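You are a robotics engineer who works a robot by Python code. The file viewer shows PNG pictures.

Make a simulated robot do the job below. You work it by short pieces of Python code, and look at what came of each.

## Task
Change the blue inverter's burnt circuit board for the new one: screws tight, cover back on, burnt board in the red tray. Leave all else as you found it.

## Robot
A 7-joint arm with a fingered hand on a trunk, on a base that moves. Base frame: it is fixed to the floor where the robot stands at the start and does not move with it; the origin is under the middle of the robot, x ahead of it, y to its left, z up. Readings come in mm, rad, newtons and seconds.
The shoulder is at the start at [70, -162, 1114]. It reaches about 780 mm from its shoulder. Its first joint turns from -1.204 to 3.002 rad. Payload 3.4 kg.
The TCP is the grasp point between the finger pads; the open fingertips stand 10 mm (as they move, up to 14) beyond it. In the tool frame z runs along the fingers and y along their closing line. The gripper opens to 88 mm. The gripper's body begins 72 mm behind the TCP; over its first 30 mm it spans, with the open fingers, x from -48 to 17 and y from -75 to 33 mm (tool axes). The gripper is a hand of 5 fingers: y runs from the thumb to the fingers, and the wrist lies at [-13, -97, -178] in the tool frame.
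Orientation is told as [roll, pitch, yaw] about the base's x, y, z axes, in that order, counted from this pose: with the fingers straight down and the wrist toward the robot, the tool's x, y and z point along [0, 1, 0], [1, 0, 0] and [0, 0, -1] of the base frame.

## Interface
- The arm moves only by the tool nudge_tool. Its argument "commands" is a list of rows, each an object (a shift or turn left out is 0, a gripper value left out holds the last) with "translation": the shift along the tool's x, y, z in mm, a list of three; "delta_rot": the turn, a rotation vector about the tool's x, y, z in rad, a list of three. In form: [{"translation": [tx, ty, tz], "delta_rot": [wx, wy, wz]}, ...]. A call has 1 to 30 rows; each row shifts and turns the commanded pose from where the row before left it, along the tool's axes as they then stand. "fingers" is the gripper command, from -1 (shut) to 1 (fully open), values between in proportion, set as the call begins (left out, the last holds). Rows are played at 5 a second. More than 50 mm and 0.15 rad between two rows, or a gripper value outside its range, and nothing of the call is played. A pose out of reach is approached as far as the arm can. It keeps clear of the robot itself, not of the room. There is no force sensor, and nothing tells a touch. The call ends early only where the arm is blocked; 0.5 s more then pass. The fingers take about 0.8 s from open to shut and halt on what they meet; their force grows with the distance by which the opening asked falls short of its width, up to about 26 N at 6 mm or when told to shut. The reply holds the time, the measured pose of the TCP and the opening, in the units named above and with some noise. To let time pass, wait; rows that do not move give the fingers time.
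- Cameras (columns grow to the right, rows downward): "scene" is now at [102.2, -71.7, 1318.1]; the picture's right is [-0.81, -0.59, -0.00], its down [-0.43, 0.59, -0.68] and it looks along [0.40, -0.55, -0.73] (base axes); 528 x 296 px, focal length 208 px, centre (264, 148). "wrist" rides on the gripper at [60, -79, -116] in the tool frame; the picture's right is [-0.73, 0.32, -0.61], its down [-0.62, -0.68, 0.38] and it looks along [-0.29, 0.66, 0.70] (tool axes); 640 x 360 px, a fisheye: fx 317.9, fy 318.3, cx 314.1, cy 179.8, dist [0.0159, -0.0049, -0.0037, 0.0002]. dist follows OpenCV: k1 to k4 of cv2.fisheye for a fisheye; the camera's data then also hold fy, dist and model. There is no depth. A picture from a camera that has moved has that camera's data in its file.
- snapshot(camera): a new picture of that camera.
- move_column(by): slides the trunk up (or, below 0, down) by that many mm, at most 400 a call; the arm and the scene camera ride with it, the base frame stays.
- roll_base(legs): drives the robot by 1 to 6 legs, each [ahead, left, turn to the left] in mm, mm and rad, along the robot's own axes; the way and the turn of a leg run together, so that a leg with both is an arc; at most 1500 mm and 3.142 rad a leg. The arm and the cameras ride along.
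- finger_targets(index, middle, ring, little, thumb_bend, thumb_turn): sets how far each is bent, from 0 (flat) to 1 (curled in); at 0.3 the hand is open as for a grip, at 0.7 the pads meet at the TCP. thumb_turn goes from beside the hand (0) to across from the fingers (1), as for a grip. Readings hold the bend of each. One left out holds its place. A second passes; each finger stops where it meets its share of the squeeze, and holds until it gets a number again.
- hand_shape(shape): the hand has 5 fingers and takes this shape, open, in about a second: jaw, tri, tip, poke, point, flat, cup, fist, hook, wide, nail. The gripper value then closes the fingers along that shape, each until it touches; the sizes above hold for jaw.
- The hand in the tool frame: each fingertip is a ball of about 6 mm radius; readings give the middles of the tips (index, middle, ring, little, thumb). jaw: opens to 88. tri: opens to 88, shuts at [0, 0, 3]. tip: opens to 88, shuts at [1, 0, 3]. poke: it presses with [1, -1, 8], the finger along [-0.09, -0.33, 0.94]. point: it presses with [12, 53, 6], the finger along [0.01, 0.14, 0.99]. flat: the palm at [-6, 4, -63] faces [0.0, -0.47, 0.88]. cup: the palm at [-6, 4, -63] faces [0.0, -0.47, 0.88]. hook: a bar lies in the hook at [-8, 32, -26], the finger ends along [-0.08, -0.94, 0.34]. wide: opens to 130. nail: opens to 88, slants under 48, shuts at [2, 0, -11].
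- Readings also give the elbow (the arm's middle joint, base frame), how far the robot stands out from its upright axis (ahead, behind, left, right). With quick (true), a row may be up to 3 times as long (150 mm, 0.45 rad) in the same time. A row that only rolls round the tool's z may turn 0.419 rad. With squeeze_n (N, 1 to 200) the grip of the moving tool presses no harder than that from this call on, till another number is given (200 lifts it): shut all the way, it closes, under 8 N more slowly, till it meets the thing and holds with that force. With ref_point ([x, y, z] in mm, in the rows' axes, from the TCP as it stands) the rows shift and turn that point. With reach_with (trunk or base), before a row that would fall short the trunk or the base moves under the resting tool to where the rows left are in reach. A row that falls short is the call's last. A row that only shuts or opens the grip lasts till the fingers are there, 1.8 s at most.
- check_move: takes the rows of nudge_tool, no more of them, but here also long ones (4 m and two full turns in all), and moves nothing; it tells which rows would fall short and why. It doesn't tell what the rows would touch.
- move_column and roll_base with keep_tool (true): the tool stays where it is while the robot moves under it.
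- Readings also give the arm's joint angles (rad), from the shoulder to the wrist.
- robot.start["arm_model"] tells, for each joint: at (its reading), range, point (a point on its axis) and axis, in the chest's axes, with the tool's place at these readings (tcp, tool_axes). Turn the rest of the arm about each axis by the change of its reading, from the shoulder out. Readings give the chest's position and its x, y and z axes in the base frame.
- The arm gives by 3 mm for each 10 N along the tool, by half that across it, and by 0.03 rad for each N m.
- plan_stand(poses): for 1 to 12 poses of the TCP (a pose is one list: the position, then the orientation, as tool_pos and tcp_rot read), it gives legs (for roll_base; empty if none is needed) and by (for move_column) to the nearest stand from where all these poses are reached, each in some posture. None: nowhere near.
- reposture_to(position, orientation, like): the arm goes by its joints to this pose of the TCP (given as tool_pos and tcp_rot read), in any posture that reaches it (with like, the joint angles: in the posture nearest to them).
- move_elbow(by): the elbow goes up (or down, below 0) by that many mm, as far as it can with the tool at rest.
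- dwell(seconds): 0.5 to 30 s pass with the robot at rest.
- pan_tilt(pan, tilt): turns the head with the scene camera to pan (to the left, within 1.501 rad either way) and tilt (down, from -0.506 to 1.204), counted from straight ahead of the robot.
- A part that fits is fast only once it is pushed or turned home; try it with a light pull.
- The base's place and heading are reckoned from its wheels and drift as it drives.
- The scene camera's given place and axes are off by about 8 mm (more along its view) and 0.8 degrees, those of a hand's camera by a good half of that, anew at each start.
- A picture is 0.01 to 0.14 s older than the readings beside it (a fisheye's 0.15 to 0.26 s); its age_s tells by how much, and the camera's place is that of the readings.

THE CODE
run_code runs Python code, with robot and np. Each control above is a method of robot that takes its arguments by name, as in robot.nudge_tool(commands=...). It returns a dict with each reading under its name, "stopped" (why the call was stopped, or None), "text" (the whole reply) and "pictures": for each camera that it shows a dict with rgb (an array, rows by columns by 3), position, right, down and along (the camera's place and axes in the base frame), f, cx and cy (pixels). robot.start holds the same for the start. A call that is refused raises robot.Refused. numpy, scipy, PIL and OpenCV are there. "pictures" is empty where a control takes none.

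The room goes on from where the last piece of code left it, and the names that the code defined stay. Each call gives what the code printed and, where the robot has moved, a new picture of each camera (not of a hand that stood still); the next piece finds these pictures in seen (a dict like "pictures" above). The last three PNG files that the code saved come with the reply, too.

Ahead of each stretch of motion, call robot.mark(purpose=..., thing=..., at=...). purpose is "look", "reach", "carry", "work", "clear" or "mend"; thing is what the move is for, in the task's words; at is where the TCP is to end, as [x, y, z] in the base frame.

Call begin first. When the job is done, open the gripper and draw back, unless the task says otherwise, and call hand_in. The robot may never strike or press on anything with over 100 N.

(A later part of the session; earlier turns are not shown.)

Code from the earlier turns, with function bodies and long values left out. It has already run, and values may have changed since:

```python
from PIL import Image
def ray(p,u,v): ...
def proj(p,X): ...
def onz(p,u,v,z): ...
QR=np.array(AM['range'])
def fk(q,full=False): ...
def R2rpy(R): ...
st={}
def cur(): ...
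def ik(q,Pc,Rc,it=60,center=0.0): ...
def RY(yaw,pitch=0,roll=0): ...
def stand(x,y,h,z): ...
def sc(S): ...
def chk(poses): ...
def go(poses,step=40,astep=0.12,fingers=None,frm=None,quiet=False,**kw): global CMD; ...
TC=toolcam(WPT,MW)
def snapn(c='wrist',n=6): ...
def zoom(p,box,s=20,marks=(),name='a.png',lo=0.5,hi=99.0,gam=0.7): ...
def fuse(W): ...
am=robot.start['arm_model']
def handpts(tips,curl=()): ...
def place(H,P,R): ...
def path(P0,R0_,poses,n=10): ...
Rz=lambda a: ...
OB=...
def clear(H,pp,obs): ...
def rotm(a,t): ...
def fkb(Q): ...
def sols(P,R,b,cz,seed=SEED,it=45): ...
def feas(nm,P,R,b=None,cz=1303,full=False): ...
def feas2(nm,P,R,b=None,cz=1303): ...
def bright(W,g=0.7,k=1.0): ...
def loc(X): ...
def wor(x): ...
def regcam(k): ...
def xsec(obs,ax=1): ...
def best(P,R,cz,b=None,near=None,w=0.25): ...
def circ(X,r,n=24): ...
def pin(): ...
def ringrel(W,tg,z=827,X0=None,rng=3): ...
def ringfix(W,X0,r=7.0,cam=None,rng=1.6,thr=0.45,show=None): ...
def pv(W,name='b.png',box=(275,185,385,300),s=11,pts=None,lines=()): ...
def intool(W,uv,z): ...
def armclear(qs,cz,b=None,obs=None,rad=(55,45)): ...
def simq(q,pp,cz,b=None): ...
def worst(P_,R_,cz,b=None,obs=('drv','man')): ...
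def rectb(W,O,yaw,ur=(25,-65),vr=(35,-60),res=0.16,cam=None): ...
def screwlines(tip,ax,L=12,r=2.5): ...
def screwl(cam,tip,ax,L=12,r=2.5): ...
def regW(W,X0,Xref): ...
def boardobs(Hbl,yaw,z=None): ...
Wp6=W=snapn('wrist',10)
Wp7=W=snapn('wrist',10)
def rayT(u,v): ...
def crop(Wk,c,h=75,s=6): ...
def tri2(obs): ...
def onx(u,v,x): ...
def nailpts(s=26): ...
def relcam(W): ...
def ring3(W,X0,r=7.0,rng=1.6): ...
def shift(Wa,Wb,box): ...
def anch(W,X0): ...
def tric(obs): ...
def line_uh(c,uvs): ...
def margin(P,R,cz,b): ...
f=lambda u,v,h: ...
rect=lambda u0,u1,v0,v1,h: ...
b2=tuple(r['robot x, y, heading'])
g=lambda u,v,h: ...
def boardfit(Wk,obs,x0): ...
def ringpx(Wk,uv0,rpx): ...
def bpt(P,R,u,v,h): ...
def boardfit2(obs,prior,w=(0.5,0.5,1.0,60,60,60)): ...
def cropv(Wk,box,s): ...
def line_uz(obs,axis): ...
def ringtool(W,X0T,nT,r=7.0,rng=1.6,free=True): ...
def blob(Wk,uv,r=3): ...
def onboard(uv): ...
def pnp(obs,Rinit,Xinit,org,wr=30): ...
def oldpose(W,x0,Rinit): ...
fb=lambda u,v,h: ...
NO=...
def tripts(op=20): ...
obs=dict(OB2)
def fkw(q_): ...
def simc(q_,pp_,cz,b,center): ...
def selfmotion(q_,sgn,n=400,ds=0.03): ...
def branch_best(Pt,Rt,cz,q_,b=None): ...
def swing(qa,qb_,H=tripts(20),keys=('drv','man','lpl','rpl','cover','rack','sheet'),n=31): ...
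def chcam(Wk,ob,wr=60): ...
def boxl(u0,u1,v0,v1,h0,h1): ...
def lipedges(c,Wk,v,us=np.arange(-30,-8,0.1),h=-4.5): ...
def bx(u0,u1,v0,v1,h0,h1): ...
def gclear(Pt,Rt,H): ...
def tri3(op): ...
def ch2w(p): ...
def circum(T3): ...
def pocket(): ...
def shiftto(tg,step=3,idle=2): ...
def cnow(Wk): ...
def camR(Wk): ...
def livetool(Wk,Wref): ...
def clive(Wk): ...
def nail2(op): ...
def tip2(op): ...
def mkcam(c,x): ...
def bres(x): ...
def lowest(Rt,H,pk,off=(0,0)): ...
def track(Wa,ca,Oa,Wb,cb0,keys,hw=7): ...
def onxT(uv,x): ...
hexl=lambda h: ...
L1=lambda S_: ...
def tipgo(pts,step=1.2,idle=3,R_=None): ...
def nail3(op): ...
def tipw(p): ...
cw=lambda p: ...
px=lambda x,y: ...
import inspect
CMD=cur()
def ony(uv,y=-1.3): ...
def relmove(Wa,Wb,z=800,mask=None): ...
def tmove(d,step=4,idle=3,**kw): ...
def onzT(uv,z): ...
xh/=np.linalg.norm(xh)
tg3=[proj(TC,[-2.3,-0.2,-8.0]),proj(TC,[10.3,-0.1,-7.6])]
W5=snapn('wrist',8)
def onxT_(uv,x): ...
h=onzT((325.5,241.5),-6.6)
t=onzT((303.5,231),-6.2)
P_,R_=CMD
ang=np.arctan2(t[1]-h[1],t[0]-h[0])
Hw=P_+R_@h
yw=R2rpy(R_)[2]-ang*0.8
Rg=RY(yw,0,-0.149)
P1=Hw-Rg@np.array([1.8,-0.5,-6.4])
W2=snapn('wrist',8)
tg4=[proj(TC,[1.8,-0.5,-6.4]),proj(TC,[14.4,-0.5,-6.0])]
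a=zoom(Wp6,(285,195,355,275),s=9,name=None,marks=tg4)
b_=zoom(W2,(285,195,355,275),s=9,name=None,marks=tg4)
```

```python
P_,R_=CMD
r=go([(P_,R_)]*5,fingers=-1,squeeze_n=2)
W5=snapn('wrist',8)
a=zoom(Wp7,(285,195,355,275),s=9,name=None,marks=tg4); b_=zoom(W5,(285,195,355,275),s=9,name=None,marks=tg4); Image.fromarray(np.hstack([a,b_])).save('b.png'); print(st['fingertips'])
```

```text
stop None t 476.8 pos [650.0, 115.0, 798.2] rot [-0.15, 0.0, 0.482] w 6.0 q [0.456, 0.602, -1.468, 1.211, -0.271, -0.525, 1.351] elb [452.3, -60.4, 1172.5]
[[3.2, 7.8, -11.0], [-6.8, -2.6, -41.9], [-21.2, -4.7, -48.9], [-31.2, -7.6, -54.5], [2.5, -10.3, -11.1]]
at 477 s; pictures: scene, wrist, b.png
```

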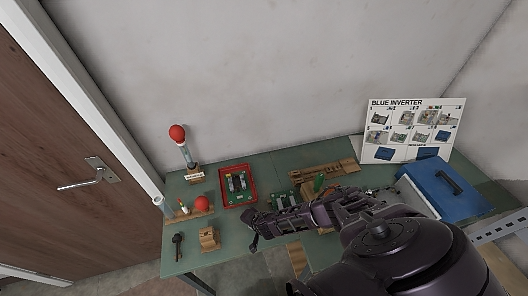

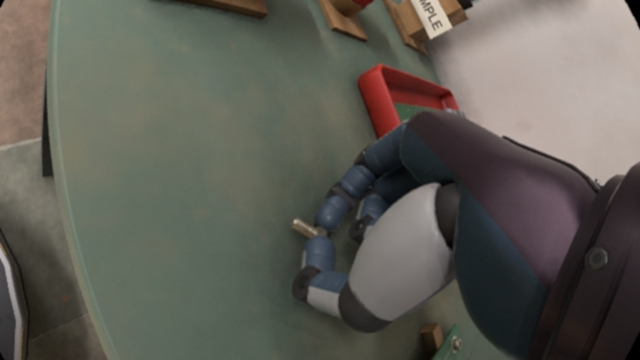

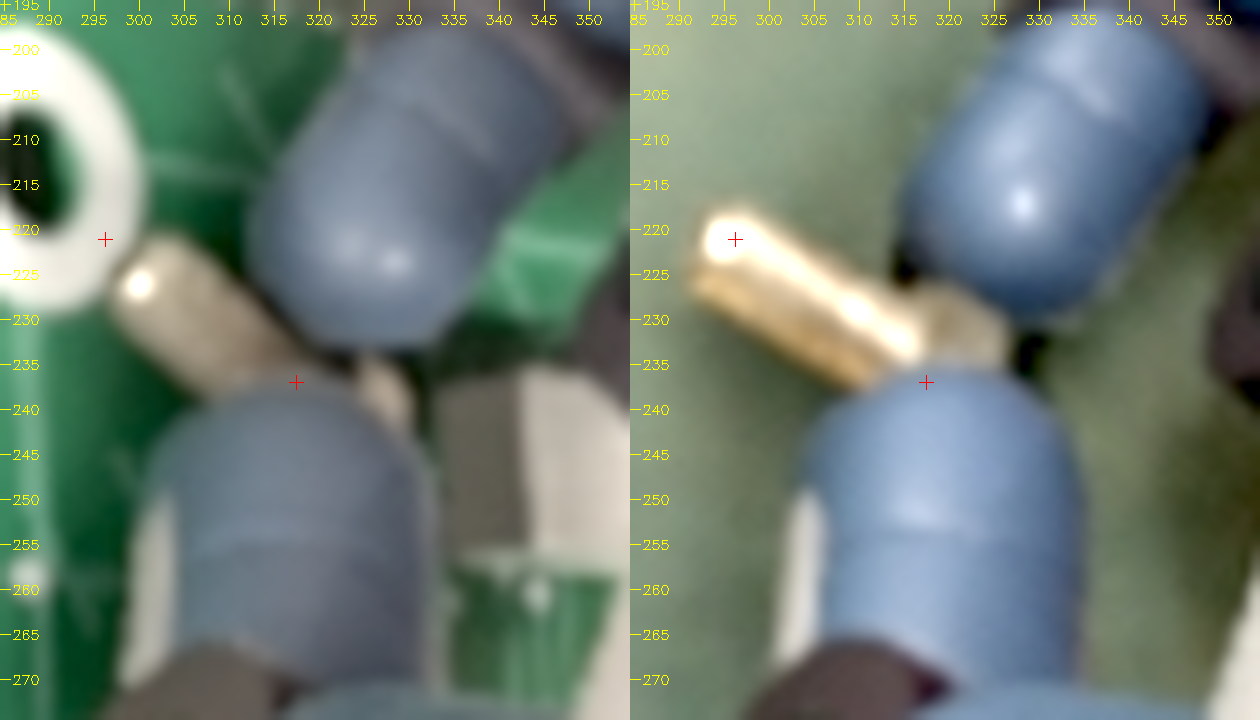

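```python
P_,R_=CMD
P1=P_+[0,0,3]
r=go([(P1,R_,0.5),(P1,R_),(P1,R_),(P1,R_)])
W6=snapn('wrist',8)
a=zoom(W5,(285,195,355,275),s=9,name=None,marks=tg4); b_=zoom(W6,(285,195,355,275),s=9,name=None,marks=tg4); Image.fromarray(np.hstack([a,b_])).save('b.png'); print(st['fingertips'])
```

```text
stop None t 478.9 pos [649.4, 113.9, 802.0] rot [-0.15, 0.0, 0.482] w 5.9 q [0.459, 0.613, -1.47, 1.234, -0.258, -0.539, 1.342] elb [451.7, -58.7, 1173.7]
[[3.2, 7.8, -11.0], [-6.8, -2.6, -41.9], [-21.2, -4.7, -48.9], [-31.2, -7.6, -54.5], [2.5, -10.3, -11.1]]
at 479 s; pictures: scene, wrist, b.png
```

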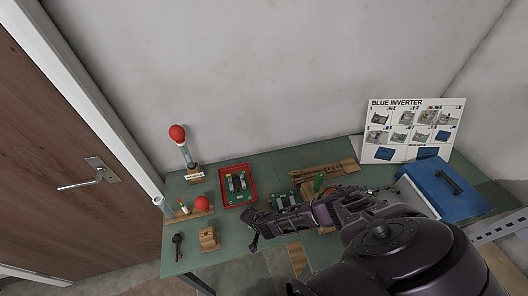

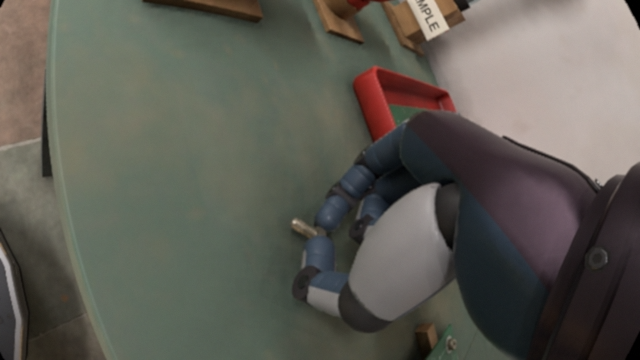

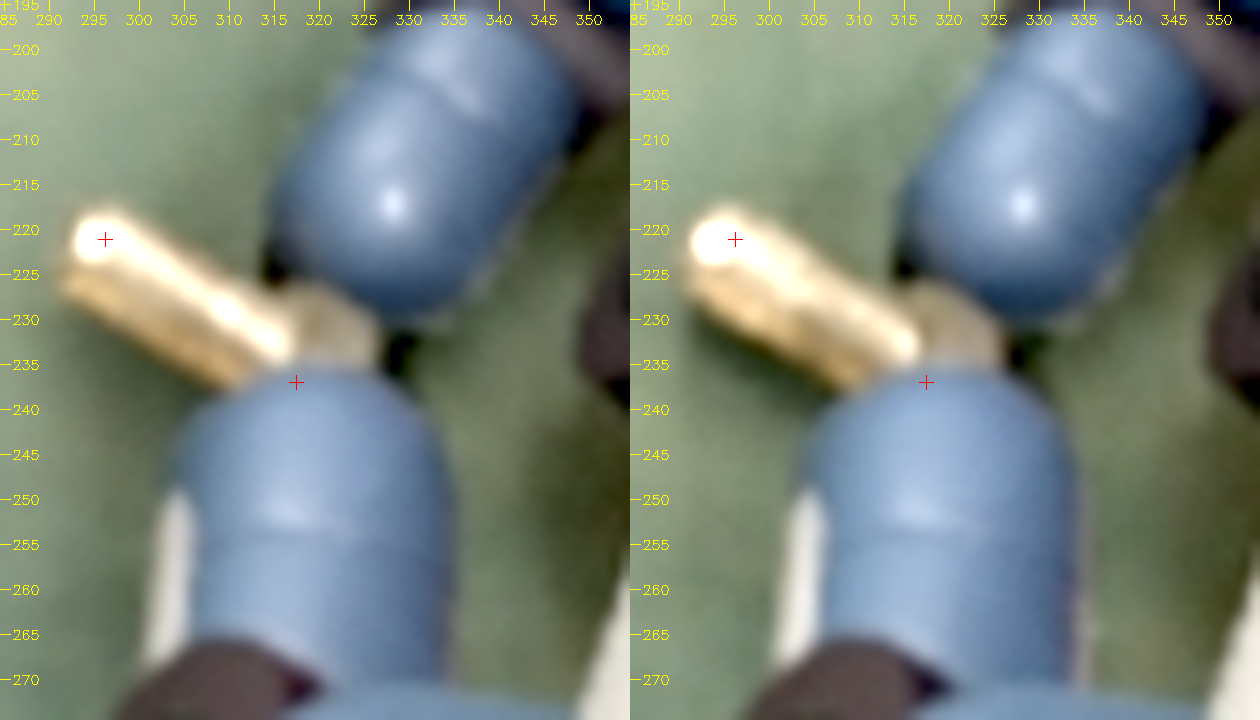

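```python
tipT=np.array([14.3,-1.3,-5.4])
FLn=np.array([590.0,14.0,813.3])
q_=np.array(st['joint angles'])
for roll in (-0.9,-1.05,-1.2):
  for yaw in (0.1,0.3,0.5):
    for pitch in (0.12,):
        Rt=RY(yaw,pitch,roll); Pt=FLn-Rt@tipT+[0,0,-5]
        pp=path(*cur(),[(Pt+[0,0,15],Rt),(Pt,Rt)],12)
        qs,me=simq(q_,pp,1410.7,b2); qe=qs[-1]
        Hh=place(nailpts(18),Pt,Rt); 
        print(roll,yaw,pitch,'err',round(me,1),'q',qe.round(2),'m',round(min((qe-QR[:,0]).min(),(QR[:,1]-qe).min()),2),'cam',(Pt+Rt@TC['position']).round(),'low',round((Hh[:,2]-nailpts(18)[:,3]).min(),1))
print(QR)
```

```text
-0.9 0.1 0.12 err 304.1 q [-1.15  0.86  0.55  0.45 -1.3   0.15  1.14] m 0.0 cam [508. 120. 849.] low 813.1
-0.9 0.3 0.12 err 252.2 q [-1.15  1.4  -0.74  0.44  1.04  0.04  0.12] m 0.0 cam [488. 102. 849.] low 813.1
-0.9 0.5 0.12 err 225.0 q [-1.13  1.27  0.52  0.43  1.9   0.18 -1.97] m 0.02 cam [473.  80. 849.] low 813.1
-1.05 0.1 0.12 err 287.1 q [-1.14  1.    0.79  0.45 -1.39  0.13  1.01] m 0.01 cam [505. 124. 831.] low 813.5
-1.05 0.3 0.12 err 259.6 q [-1.15  1.37 -1.24  0.44  2.86  0.77 -0.92] m 0.0 cam [485. 105. 831.] low 813.5
-1.05 0.5 0.12 err 255.5 q [-0.93  1.37  0.73  0.14  0.61  0.51 -0.91] m 0.1 cam [469.  82. 831.] low 813.5
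-1.2 0.1 0.12 err 235.9 q [-1.15  1.31 -1.17  0.45  2.86  0.85 -0.98] m 0.0 cam [503. 124. 814.] low 801.1
-1.2 0.3 0.12 err 226.9 q [-1.15  1.34  0.97  0.44  2.22  0.06 -2.72] m 0.0 cam [483. 105. 814.] low 801.1
-1.2 0.5 0.12 err 225.7 q [-0.58  1.66 -1.81  0.43  2.84  0.87 -0.91] m 0.02 cam [467.  82. 814.] low 801.1
[[-1.152  2.967]
 [-0.401  2.566]
 [-2.566  2.566]
 [ 0.035  2.513]
 [-2.862  2.862]
 [-1.414  1.414]
 [-3.002  3.002]]
at 479 s; pictures: none, as the robot has not moved
```

```python
C_,CR_=stand(*b2,1410.7); p_,R__=fk(q_); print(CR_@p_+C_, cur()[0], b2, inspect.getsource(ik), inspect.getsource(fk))
for roll,yaw in ((-1.05,0.3),(-1.05,0.5),(-1.05,0.1)):
    Rt=RY(yaw,0.12,roll); Pt=FLn-Rt@tipT+[0,0,-5]
    chk([(Pt+[0,0,15],Rt),(Pt,Rt)])
```

```text
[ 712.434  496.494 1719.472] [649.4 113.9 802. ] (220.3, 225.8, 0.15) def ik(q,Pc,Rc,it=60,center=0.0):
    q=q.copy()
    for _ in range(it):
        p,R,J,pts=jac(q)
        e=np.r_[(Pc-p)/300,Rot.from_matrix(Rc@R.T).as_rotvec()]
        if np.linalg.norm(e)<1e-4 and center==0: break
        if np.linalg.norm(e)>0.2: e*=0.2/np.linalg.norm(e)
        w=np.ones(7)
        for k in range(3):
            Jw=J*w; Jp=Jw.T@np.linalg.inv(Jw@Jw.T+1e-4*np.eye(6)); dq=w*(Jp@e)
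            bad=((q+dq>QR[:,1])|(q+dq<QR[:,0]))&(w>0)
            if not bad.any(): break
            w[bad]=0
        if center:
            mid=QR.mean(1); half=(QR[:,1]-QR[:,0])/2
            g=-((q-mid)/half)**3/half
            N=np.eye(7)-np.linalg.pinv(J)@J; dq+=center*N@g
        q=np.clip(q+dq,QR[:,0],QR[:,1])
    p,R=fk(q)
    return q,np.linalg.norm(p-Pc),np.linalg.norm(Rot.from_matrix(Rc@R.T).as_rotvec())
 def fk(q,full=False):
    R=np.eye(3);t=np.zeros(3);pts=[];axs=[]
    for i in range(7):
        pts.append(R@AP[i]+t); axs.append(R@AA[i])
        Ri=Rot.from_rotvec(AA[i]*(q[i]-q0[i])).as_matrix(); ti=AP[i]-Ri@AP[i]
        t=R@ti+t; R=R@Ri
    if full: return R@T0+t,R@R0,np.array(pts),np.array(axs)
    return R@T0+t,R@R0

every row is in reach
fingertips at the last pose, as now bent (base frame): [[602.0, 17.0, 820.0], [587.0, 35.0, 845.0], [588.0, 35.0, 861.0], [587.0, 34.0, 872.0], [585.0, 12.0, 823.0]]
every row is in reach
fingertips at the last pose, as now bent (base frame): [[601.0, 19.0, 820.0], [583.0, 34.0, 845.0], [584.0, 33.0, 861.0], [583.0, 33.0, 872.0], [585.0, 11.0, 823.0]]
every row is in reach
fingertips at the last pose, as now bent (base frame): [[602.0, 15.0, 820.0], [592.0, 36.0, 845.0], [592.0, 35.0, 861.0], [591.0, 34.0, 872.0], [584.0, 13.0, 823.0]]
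at 479 s; pictures: scene, wrist
```

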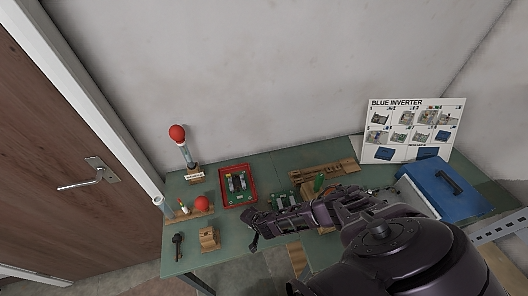

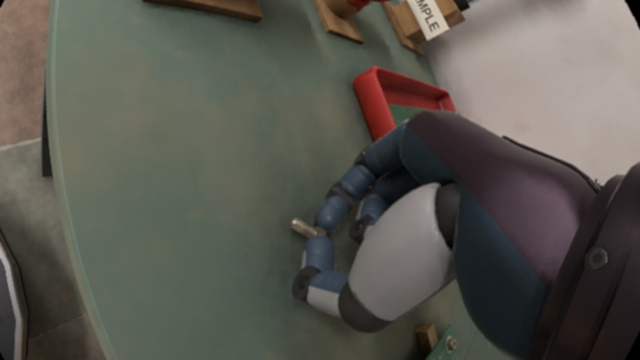

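```python
print(am.keys()); T0=np.array(am['tcp'],float)
C_,CR_=stand(*b2,1410.7); p_,R__=fk(q_); print(CR_@p_+C_, cur()[0], R2rpy(CR_@R__))
for roll in (-1.05,-1.12):
  for yaw in (0.1,0.3,0.5):
        Rt=RY(yaw,0.12,roll); Pt=FLn-Rt@tipT+[0,0,-5]
        pp=path(*cur(),[(Pt+[0,0,15],Rt),(Pt,Rt)],12)
        qs,me=simq(q_,pp,1410.7,b2); qe=qs[-1]
        print(roll,yaw,'err',round(me,1),'q',qe.round(2),'m',round(min((qe-QR[:,0]).min(),(QR[:,1]-qe).min()),2),'wrist',(Pt+Rt@np.array([-13,-97,-178])).round())
print(list(obs.keys()) if isinstance(obs,dict) else type(obs), list(OB.keys()), list(NO.keys()))
```

```text
dict_keys(['at', 'range', 'point', 'axis', 'slides', 'tcp', 'tool_axes'])
[651.098 119.145 799.506] [649.4 113.9 802. ] [-0.154  0.     0.484]
-1.05 0.1 err 0.0 q [ 0.1   0.34 -0.96  1.07 -0.76 -1.35  0.9 ] m 0.06 wrist [495. 141. 929.]
-1.05 0.3 err 0.0 q [ 0.21  0.48 -1.34  1.15 -0.64 -1.36  1.02] m 0.05 wrist [472. 120. 929.]
-1.05 0.5 err 0.0 q [ 0.31  0.55 -1.63  1.2  -0.62 -1.34  1.12] m 0.08 wrist [453.  94. 929.]
-1.12 0.1 err 0.0 q [ 0.06  0.26 -0.83  0.99 -0.92 -1.32  0.85] m 0.09 wrist [493. 148. 919.]
-1.12 0.3 err 0.0 q [ 0.14  0.41 -1.2   1.08 -0.78 -1.35  0.95] m 0.07 wrist [468. 127. 919.]
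-1.12 0.5 err 0.0 q [ 0.22  0.51 -1.47  1.14 -0.76 -1.33  1.04] m 0.09 wrist [448. 100. 919.]
['drv', 'slide', 'blk', 'man', 'lpl', 'bulb', 'samp', 'wall', 'rpl', 'cover', 'post', 'sheet', 'rack', 'tray', 'stand', 'bench'] ['drv', 'slide', 'blk', 'man', 'lpl'] ['fin', 'stem', 'fin2', 'conn', 'blk', 'man', 'drv', 'slide']
at 479 s; pictures: none, as the robot has not moved
```

```python
robot.mark(purpose='carry', thing='screw to the new board front-left hole', at=[590,14,822])
Rt=RY(0.4,0.12,-1.05); Ph=FLn-Rt@tipT+[0,0,10]-np.array([0.5,-0.8,-1.5])
P_,R_=CMD
r=go([(P_+[-3,-3,12],RY(0.48,0.01,-0.2),7),((620,62,836),RY(0.43,0.08,-0.7),20),(Ph,Rt,15),(Ph,Rt),(Ph,Rt),(Ph,Rt)],astep=0.1)
W7=snapn('wrist',8); c=relcam(W7)
zoom(W7,(260,195,350,275),s=11,name='a.png',marks=[proj(c,FLn),proj(TC,tipT)]); print(st['fingertips'])
```

```text
stop None t 482.3 pos [597.9, 4.3, 832.1] rot [-1.052, 0.121, 0.392] w 0.0 q [0.237, 0.541, -1.421, 1.26, -0.644, -1.379, 0.995] elb [401.4, -49.6, 1144.2]
[[3.0, 3.5, -9.7], [-6.6, -3.0, -43.4], [-21.2, -4.7, -48.9], [-30.1, -7.0, -53.6], [2.7, -5.5, -12.2]]
at 482 s; pictures: scene, wrist, a.png
```

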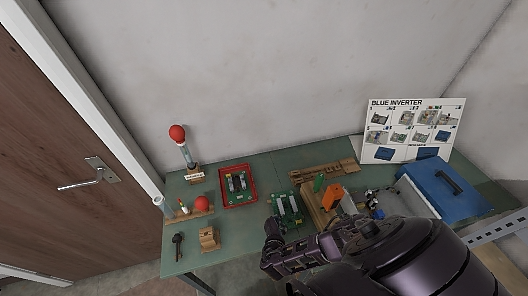

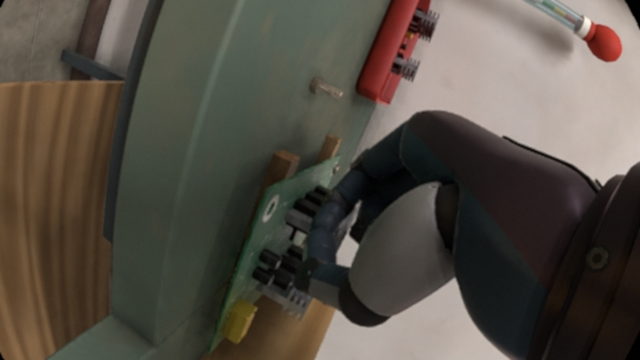

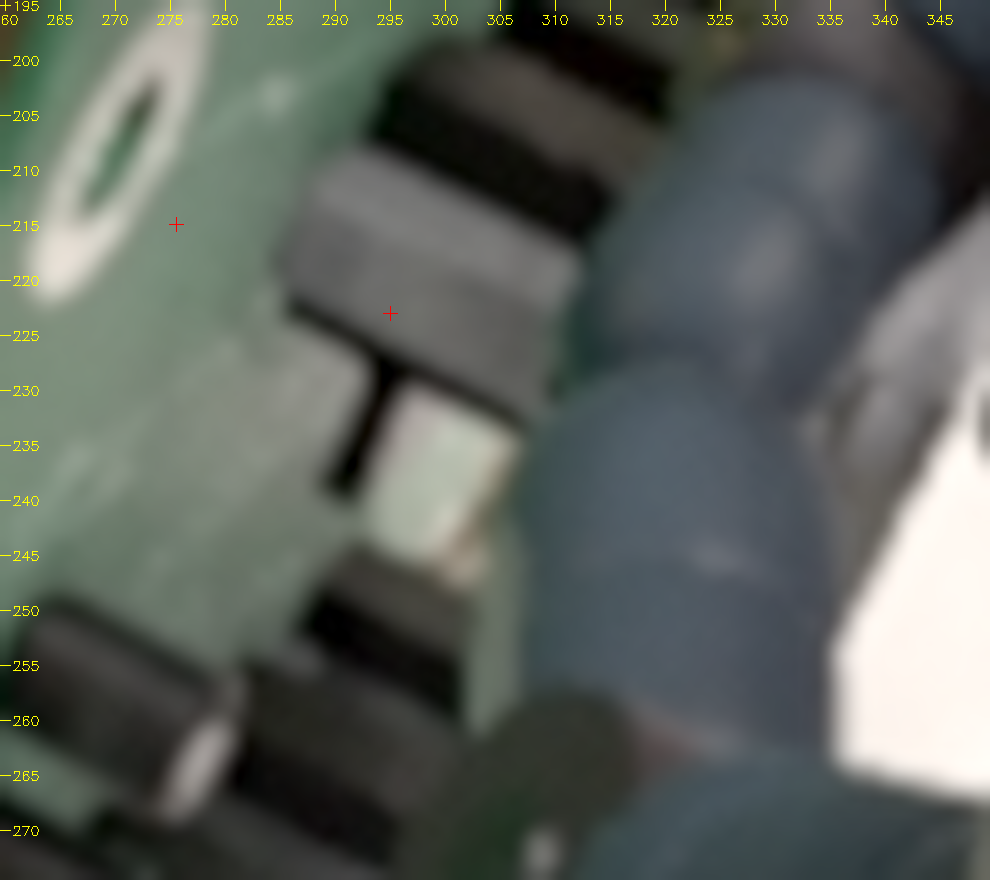

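```python
c7=relcam(W7)
zoom(W7,(295,60,365,115),s=14,name='a.png')
B=onz(c7,315.5,85.5,801.85); print(B, proj(c7,B+[0,0,13.85]))
X,X3,rr,n=ring3(W7,FLn+[-3,6,0]); print(X,X3,rr,n)
S=snapn('scene',8); zoom(S,(230,190,300,260),s=12,name='b.png',marks=[proj(sc(S),B)])
```

```text
[621.966  67.038 801.85 ] [341.966  96.553]
[588.797  26.146 813.3  ] [588.933  26.068 813.263] 6.991901457058039 1
at 482 s; pictures: a.png, b.png
```

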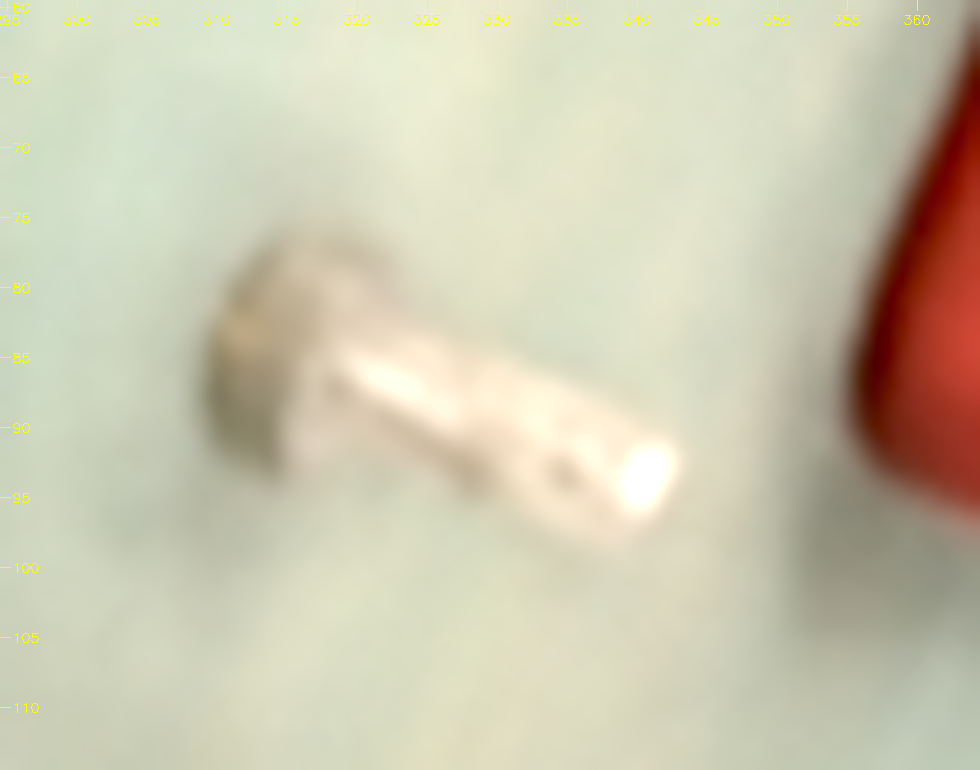

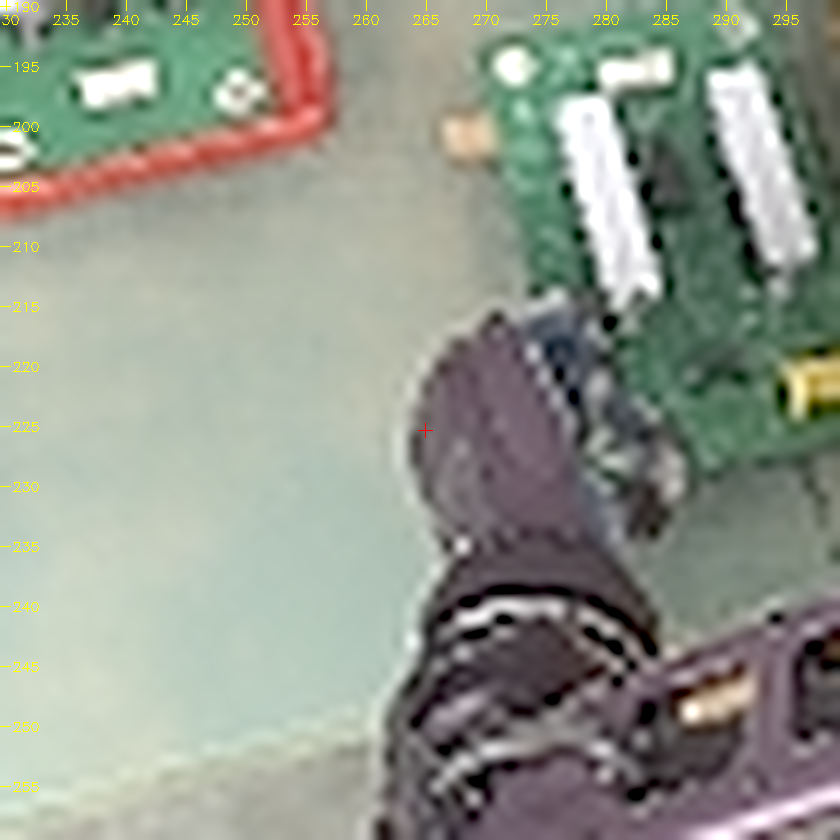

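```python
robot.mark(purpose='mend', thing='screw that fell on the bench', at=[625,50,806])
Rp=RY(0.3,0.0,-0.35)
ball=np.array([2.7,-1.0,-10.6]); xh=Rz(0.3)@np.array([0,1,0.])
Pp=np.array([B[0],B[1],815.0])-xh*16-Rp@ball
print(Pp)
BO=boardobs([723.6,-13.5,813.3],-0.205)
pp=path(*CMD,[((612,35,830),RY(0.35,0.06,-0.7)),(Pp,Rp)],8)
clear(nailpts(11),pp,{k:BO[k] for k in ('Lfin','Lstem','cap')})
r=go([((612,35,830),RY(0.35,0.06,-0.7),20),(Pp+[0,0,1.5],Rp,12),(Pp+[0,0,1.5],Rp),(Pp+[0,0,1.5],Rp),(Pp+[0,0,1.5],Rp)],astep=0.12)
W8=snapn('wrist',8); c8=relcam(W8)
zoom(W8,(250,175,350,265),s=10,name='a.png',marks=[proj(c8,B),proj(c8,B+[0,0,13.85])])
```

```text
[629.473  46.153 805.968]
   Lfin 21.3 at step 0 pt [ -8.  18. -20.   7.]
   Lstem 26.2 at step 0 pt [  2.   5. -10.   6.]
   cap 29.8 at step 0 pt [  2.  -6. -11.   7.]
stop None t 484.6 pos [628.8, 44.3, 806.3] rot [-0.351, -0.001, 0.293] w 0.0 q [0.18, 0.634, -1.091, 1.33, -0.401, -0.773, 1.183] elb [393.9, -79.0, 1160.3]
at 485 s; pictures: scene, wrist, a.png
```

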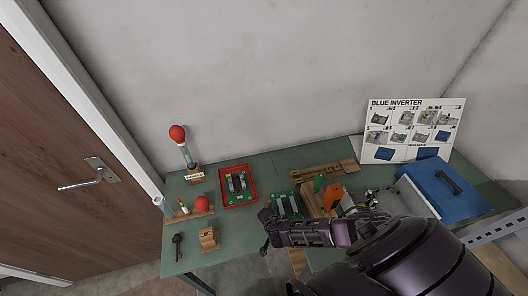

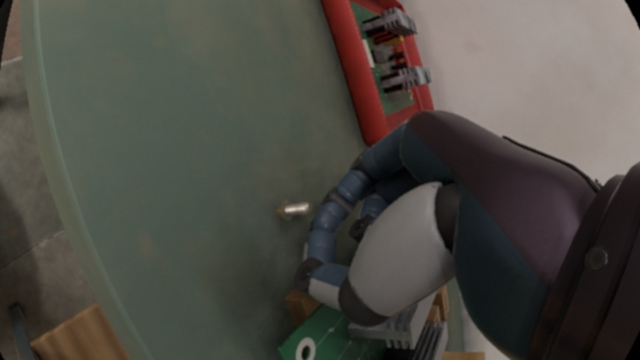

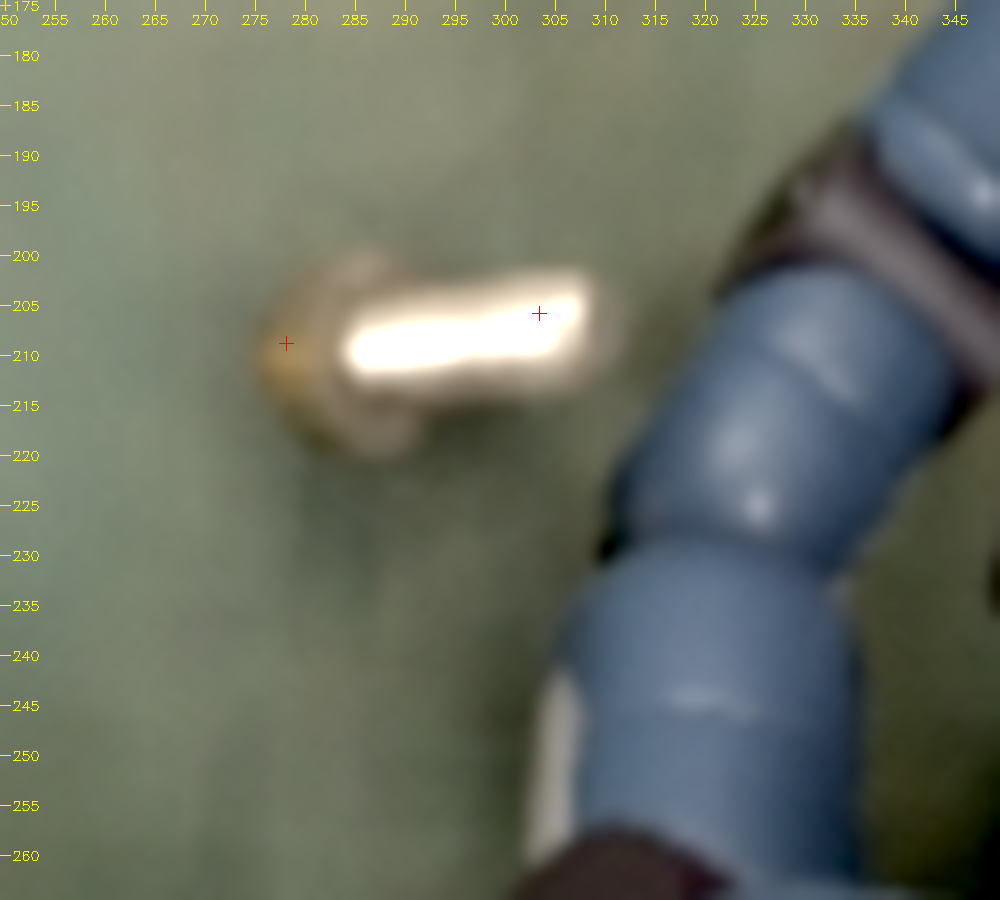

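```python
print(tric([(c7,(315.5,85.5)),(c8,(284.3,210))]), tric([(c7,(340.5,94)),(c8,(308,207))]))
B=onz(c8,284.3,210,801.85); print(B,proj(c8,B+[0,0,13.85]))
P,R=cur(); off=P-CMD[0]; print(off, R.T@(B-P))
Pa=np.array([B[0],B[1],816.3])-xh*7-Rp@ball-off
Pb=Pa+xh*20+[0,0,2.5]
r=go([(Pa,Rp,5),(Pb,Rp,4),(Pb+[0,0,3],RY(0.3,-0.02,-0.25)),(Pb+[0,0,3],RY(0.3,-0.03,-0.15)),(Pb+[0,0,3],RY(0.3,-0.03,-0.15))])
r=go([CMD]*4,fingers=2*13/88-1)
W9=snapn('wrist',8); c9=relcam(W9)
zoom(W9,(250,185,350,275),s=10,name='a.png')
```

```text
(array([625.405,  65.382, 801.282]), [[0.2, 2.2], [-1.6, -1.8]]) (array([624.958,  66.042, 814.647]), [[0.3, 3.0], [-2.3, -2.5]])
[625.281  64.442 801.85 ] [309.433 207.11 ]
[-0.673 -1.853 -1.168] [20.593  2.444 -2.799]
stop None t 487.3 pos [626.1, 73.4, 812.3] rot [-0.147, -0.031, 0.3] w 0.0 q [0.178, 0.675, -1.093, 1.384, -0.332, -0.628, 1.264] elb [391.8, -85.8, 1162.8]
stop None t 488.9 pos [626.2, 73.2, 812.2] rot [-0.149, -0.031, 0.3] w 12.1 q [0.178, 0.675, -1.093, 1.384, -0.332, -0.628, 1.262] elb [391.8, -85.8, 1162.8]
at 489 s; pictures: scene, wrist, a.png
```

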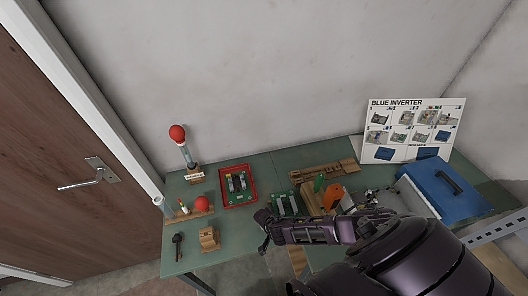

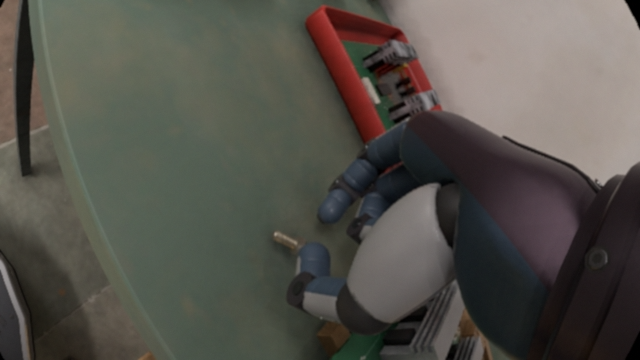

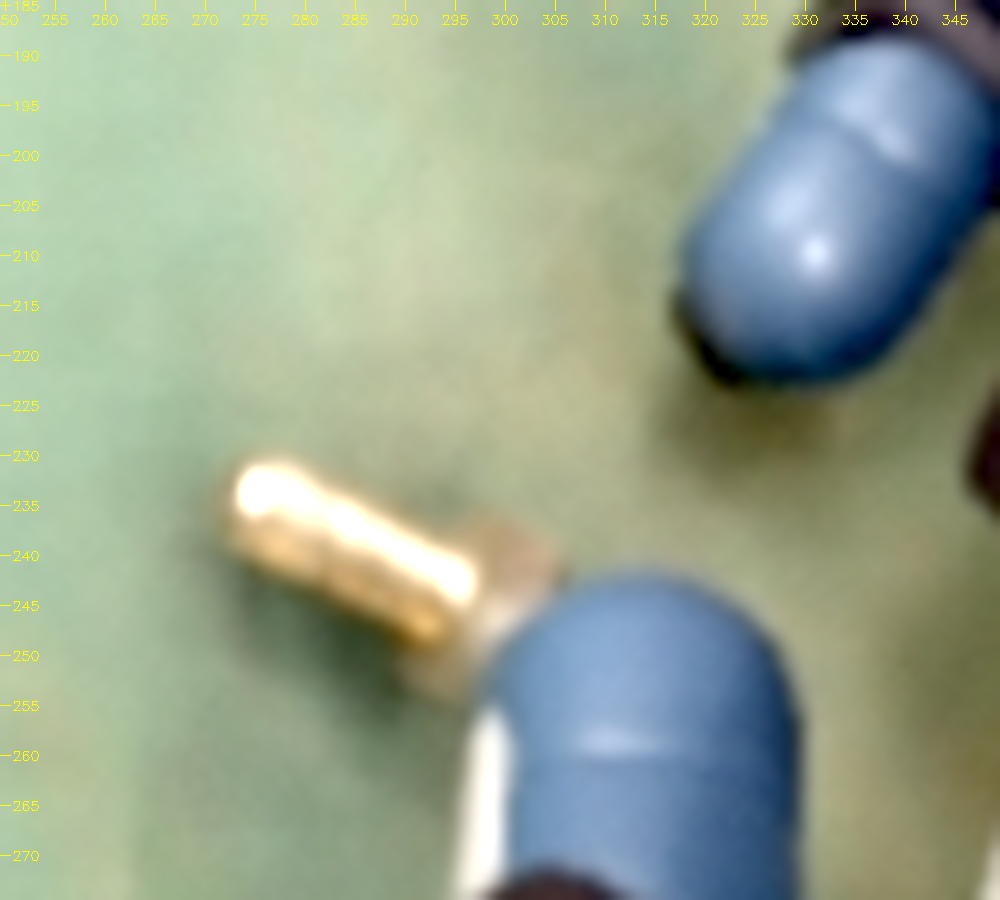

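```python
Hh=onz(c9,298.5,246.3,804.6); Tt=onz(c9,276,235.5,802.3); d=Tt-Hh; yw=np.arctan2(-d[0],d[1]); print(Hh,Tt,yw,np.linalg.norm(d))
robot.mark(purpose='reach', thing='screw', at=[624,73,797])
off=cur()[0]-CMD[0]
Rg=RY(yw-0.03,-0.02,-0.149)
aimT=np.array([-0.5,-0.8,-7.6])
Pg=Hh-Rg@aimT; print(Pg,off)
P1=Pg-off+[0,0,3.5]
r=go([(P1+[0,0,4],Rg,5),(P1,Rg,3),(P1,Rg),(P1,Rg),(P1,Rg)])
W1=snapn('wrist',8); P,R=cur()
tg5=[proj(TC,aimT),proj(TC,aimT+[12.6,0,0.4])]
zoom(W1,(275,195,355,265),s=12,name='a.png',marks=tg5); print(tg5,st['fingertips'], P-CMD[0], R.T@(Hh-P))
```

```text
[624.207  73.559 804.6  ] [618.183  84.794 802.3  ] 0.4921495027507784 12.95436166164589
[625.341  73.416 797.028] [ 1.309  0.086 -1.737]
stop None t 490.4 pos [626.9, 73.6, 801.4] rot [-0.151, -0.018, 0.46] w 12.1 q [0.215, 0.681, -1.145, 1.302, -0.335, -0.469, 1.19] elb [401.4, -90.2, 1167.7]
[array([322.506, 239.725]), array([301.439, 223.877])] [[1.7, 13.3, -10.1], [-7.6, -3.4, -39.7], [-21.4, -6.6, -46.3], [-31.3, -6.2, -52.4], [1.8, -13.6, -10.7]] [ 2.867  0.27  -0.864] [ 0.658 -2.374 -3.381]
at 490 s; pictures: scene, wrist, a.png
```

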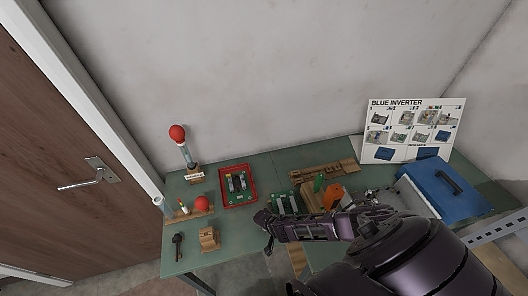

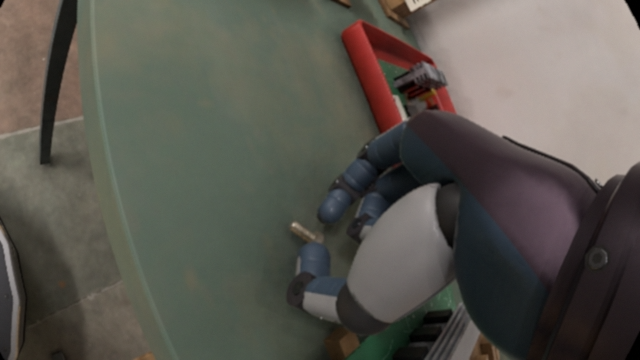

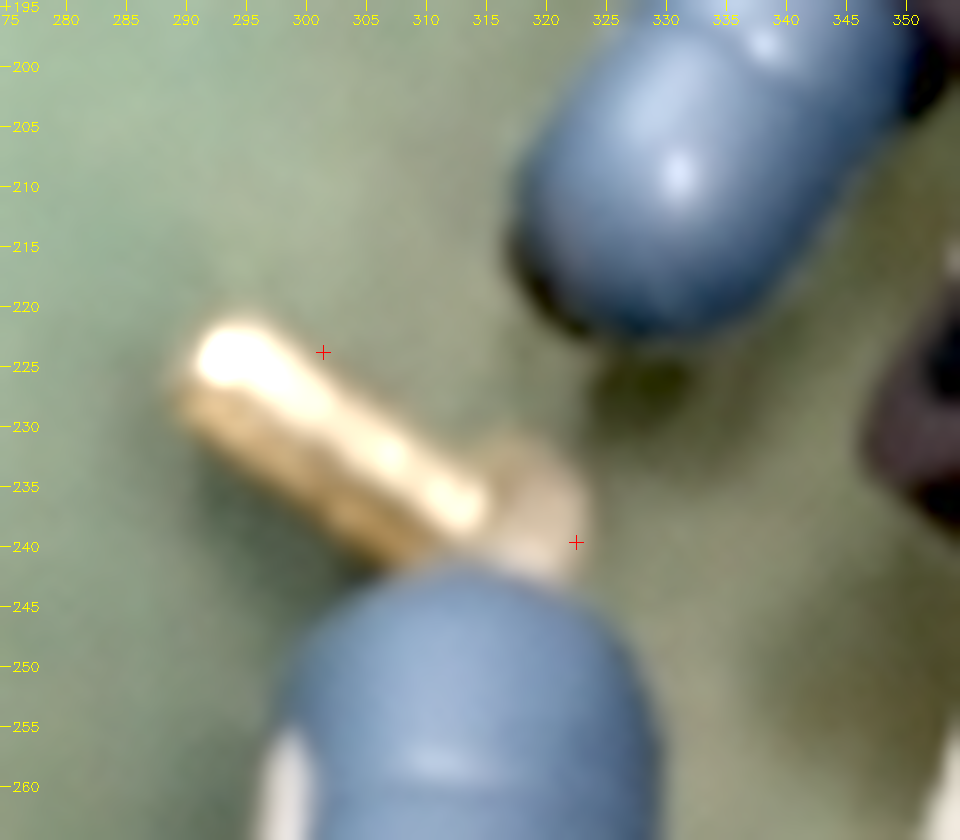

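```python
h=onzT((315,240.3),-4.2); print(h)
d=h-aimT; print(d)
r=tmove(d,step=2)
W2=snapn('wrist',8); P,R=cur()
a=zoom(W1,(285,195,355,275),s=9,name=None,marks=tg5); b_=zoom(W2,(285,195,355,275),s=9,name=None,marks=tg5); Image.fromarray(np.hstack([a,b_])).save('b.png'); print(st['fingertips'], P-CMD[0])
```

```text
[ 1.132 -1.23  -4.2  ]
[ 1.632 -0.43   3.4  ]
stop None t 491.7 pos [625.3, 74.0, 796.8] rot [-0.151, -0.018, 0.46] w 14.2 q [0.209, 0.667, -1.138, 1.279, -0.351, -0.457, 1.196] elb [401.5, -86.8, 1162.2]
[[2.0, 12.8, -11.4], [-7.6, -3.4, -39.7], [-21.4, -6.6, -46.3], [-31.3, -6.2, -52.4], [1.8, -13.6, -10.7]] [ 2.082 -0.163 -1.852]
at 492 s; pictures: scene, wrist, b.png
```

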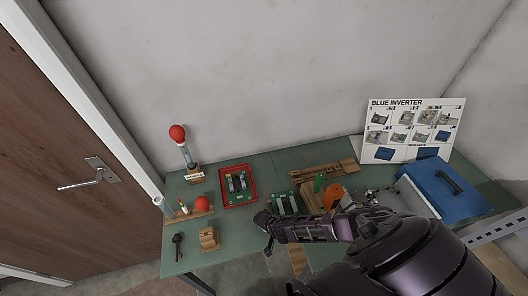

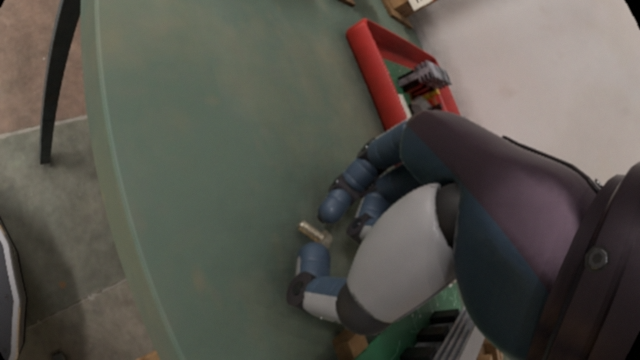

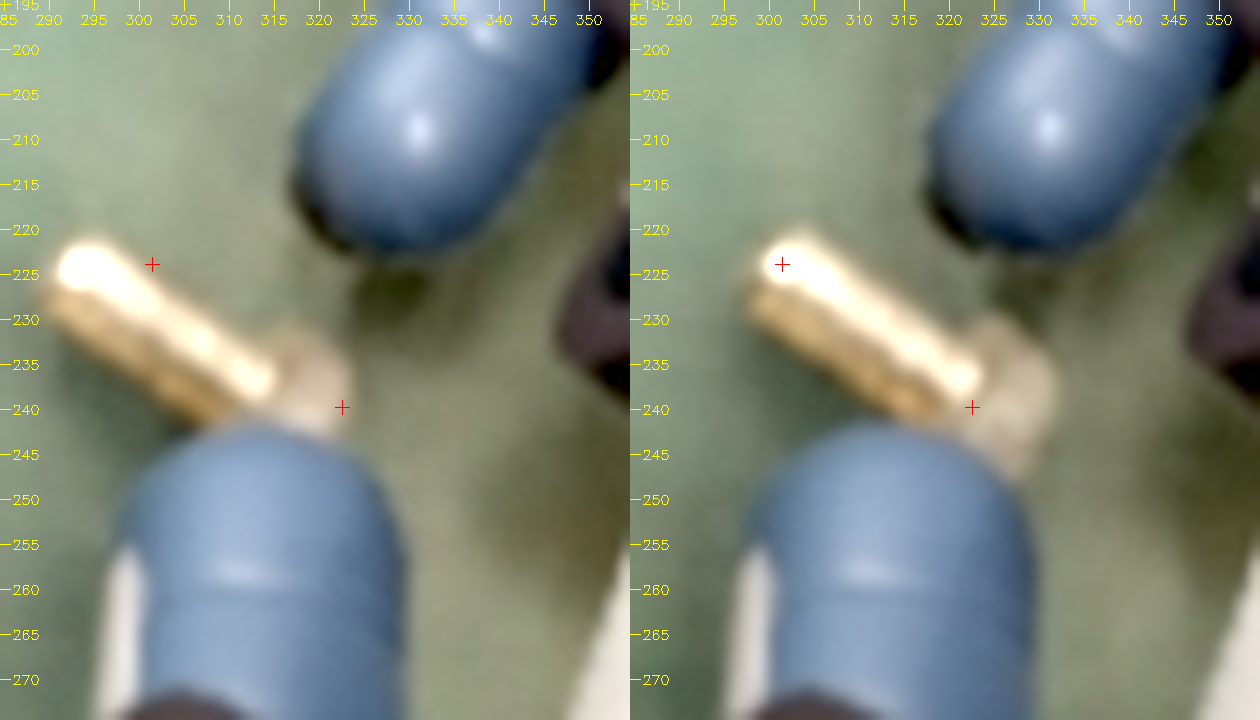

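```python
P_,R_=CMD
r=go([(P_,R_)]*5,fingers=-1,squeeze_n=2)
W5=snapn('wrist',8)
a=zoom(Wp7,(285,195,355,275),s=9,name=None,marks=tg5); b_=zoom(W5,(285,195,355,275),s=9,name=None,marks=tg5); Image.fromarray(np.hstack([a,b_])).save('b.png'); print(st['fingertips'])
```

```text
stop None t 493.2 pos [625.4, 74.2, 796.9] rot [-0.151, -0.018, 0.46] w 1.3 q [0.211, 0.667, -1.138, 1.281, -0.349, -0.459, 1.196] elb [401.5, -86.8, 1162.2]
[[3.6, 5.1, -10.7], [-7.5, -3.0, -42.7], [-21.1, -5.4, -48.6], [-31.5, -6.9, -54.1], [1.3, -7.8, -12.0]]
at 493 s; pictures: scene, wrist, b.png
```

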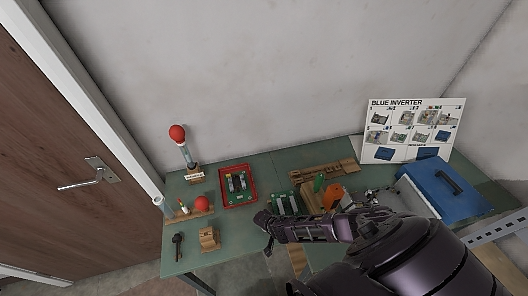

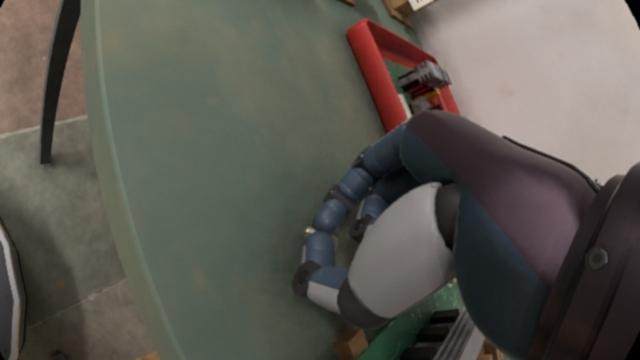

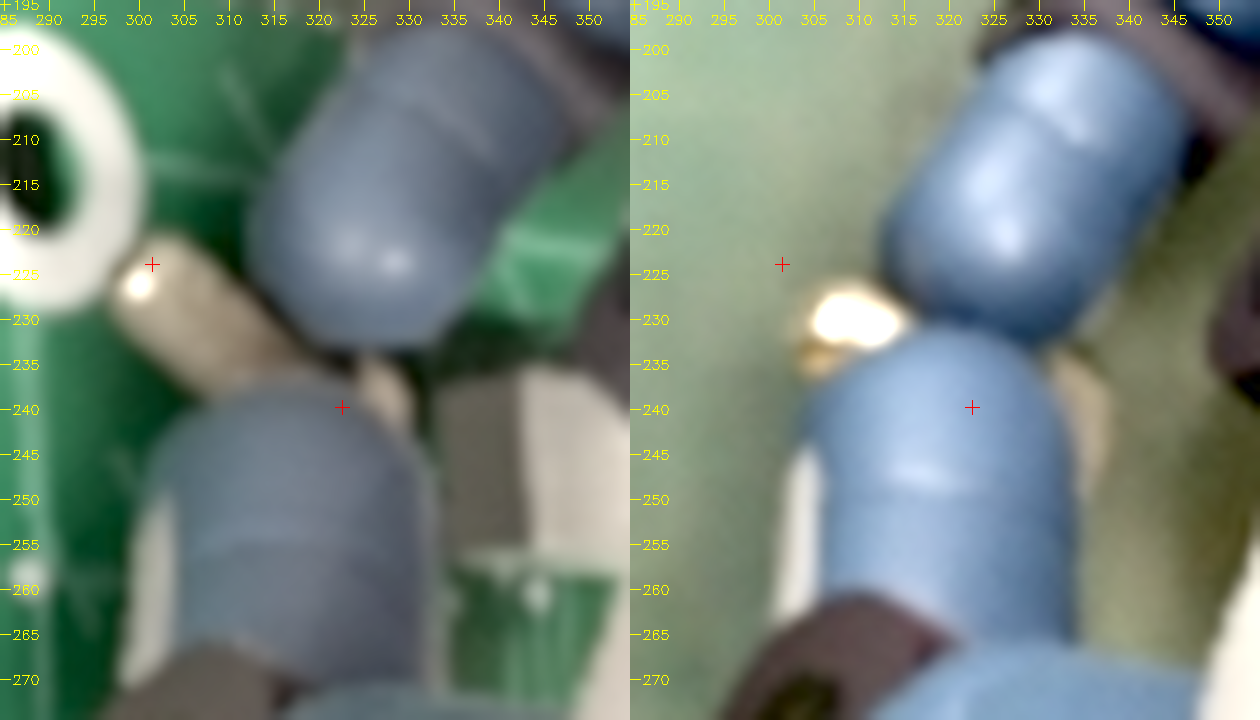

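```python
robot.mark(purpose='mend', thing='screw (pinch slid off the head)', at=[627,70,797])
P_,R_=CMD
xh=R_[:,0].copy(); xh[2]=0; xh/=np.linalg.norm(xh)
P1=P_-xh*4.3
r=go([(P_,R_),(P_,R_),(P_,R_),(P_+[0,0,0.7],R_),(P1+[0,0,0.7],R_,2.5),(P1,R_),(P1,R_),(P1,R_)],fingers=2*13/88-1)
W2=snapn('wrist',8)
aimT=np.array([0.5,-0.5,-7.9]); tg5=[proj(TC,aimT),proj(TC,aimT+[12.6,0,0.4])]
a=zoom(W5,(285,195,355,275),s=9,name=None,marks=tg5); b_=zoom(W2,(285,195,355,275),s=9,name=None,marks=tg5); Image.fromarray(np.hstack([a,b_])).save('b.png'); print(st['fingertips'],tg5)
```

```text
stop None t 495.8 pos [626.5, 69.5, 797.8] rot [-0.153, -0.019, 0.461] w 13.8 q [0.211, 0.675, -1.136, 1.278, -0.346, -0.447, 1.196] elb [402.8, -86.6, 1166.8]
[[0.9, 11.9, -11.3], [-7.0, -3.2, -40.3], [-21.4, -5.8, -47.0], [-29.5, -7.6, -52.1], [2.2, -13.2, -11.7]] [array([321.546, 237.803]), array([300.393, 221.837])]
at 496 s; pictures: scene, wrist, b.png
```

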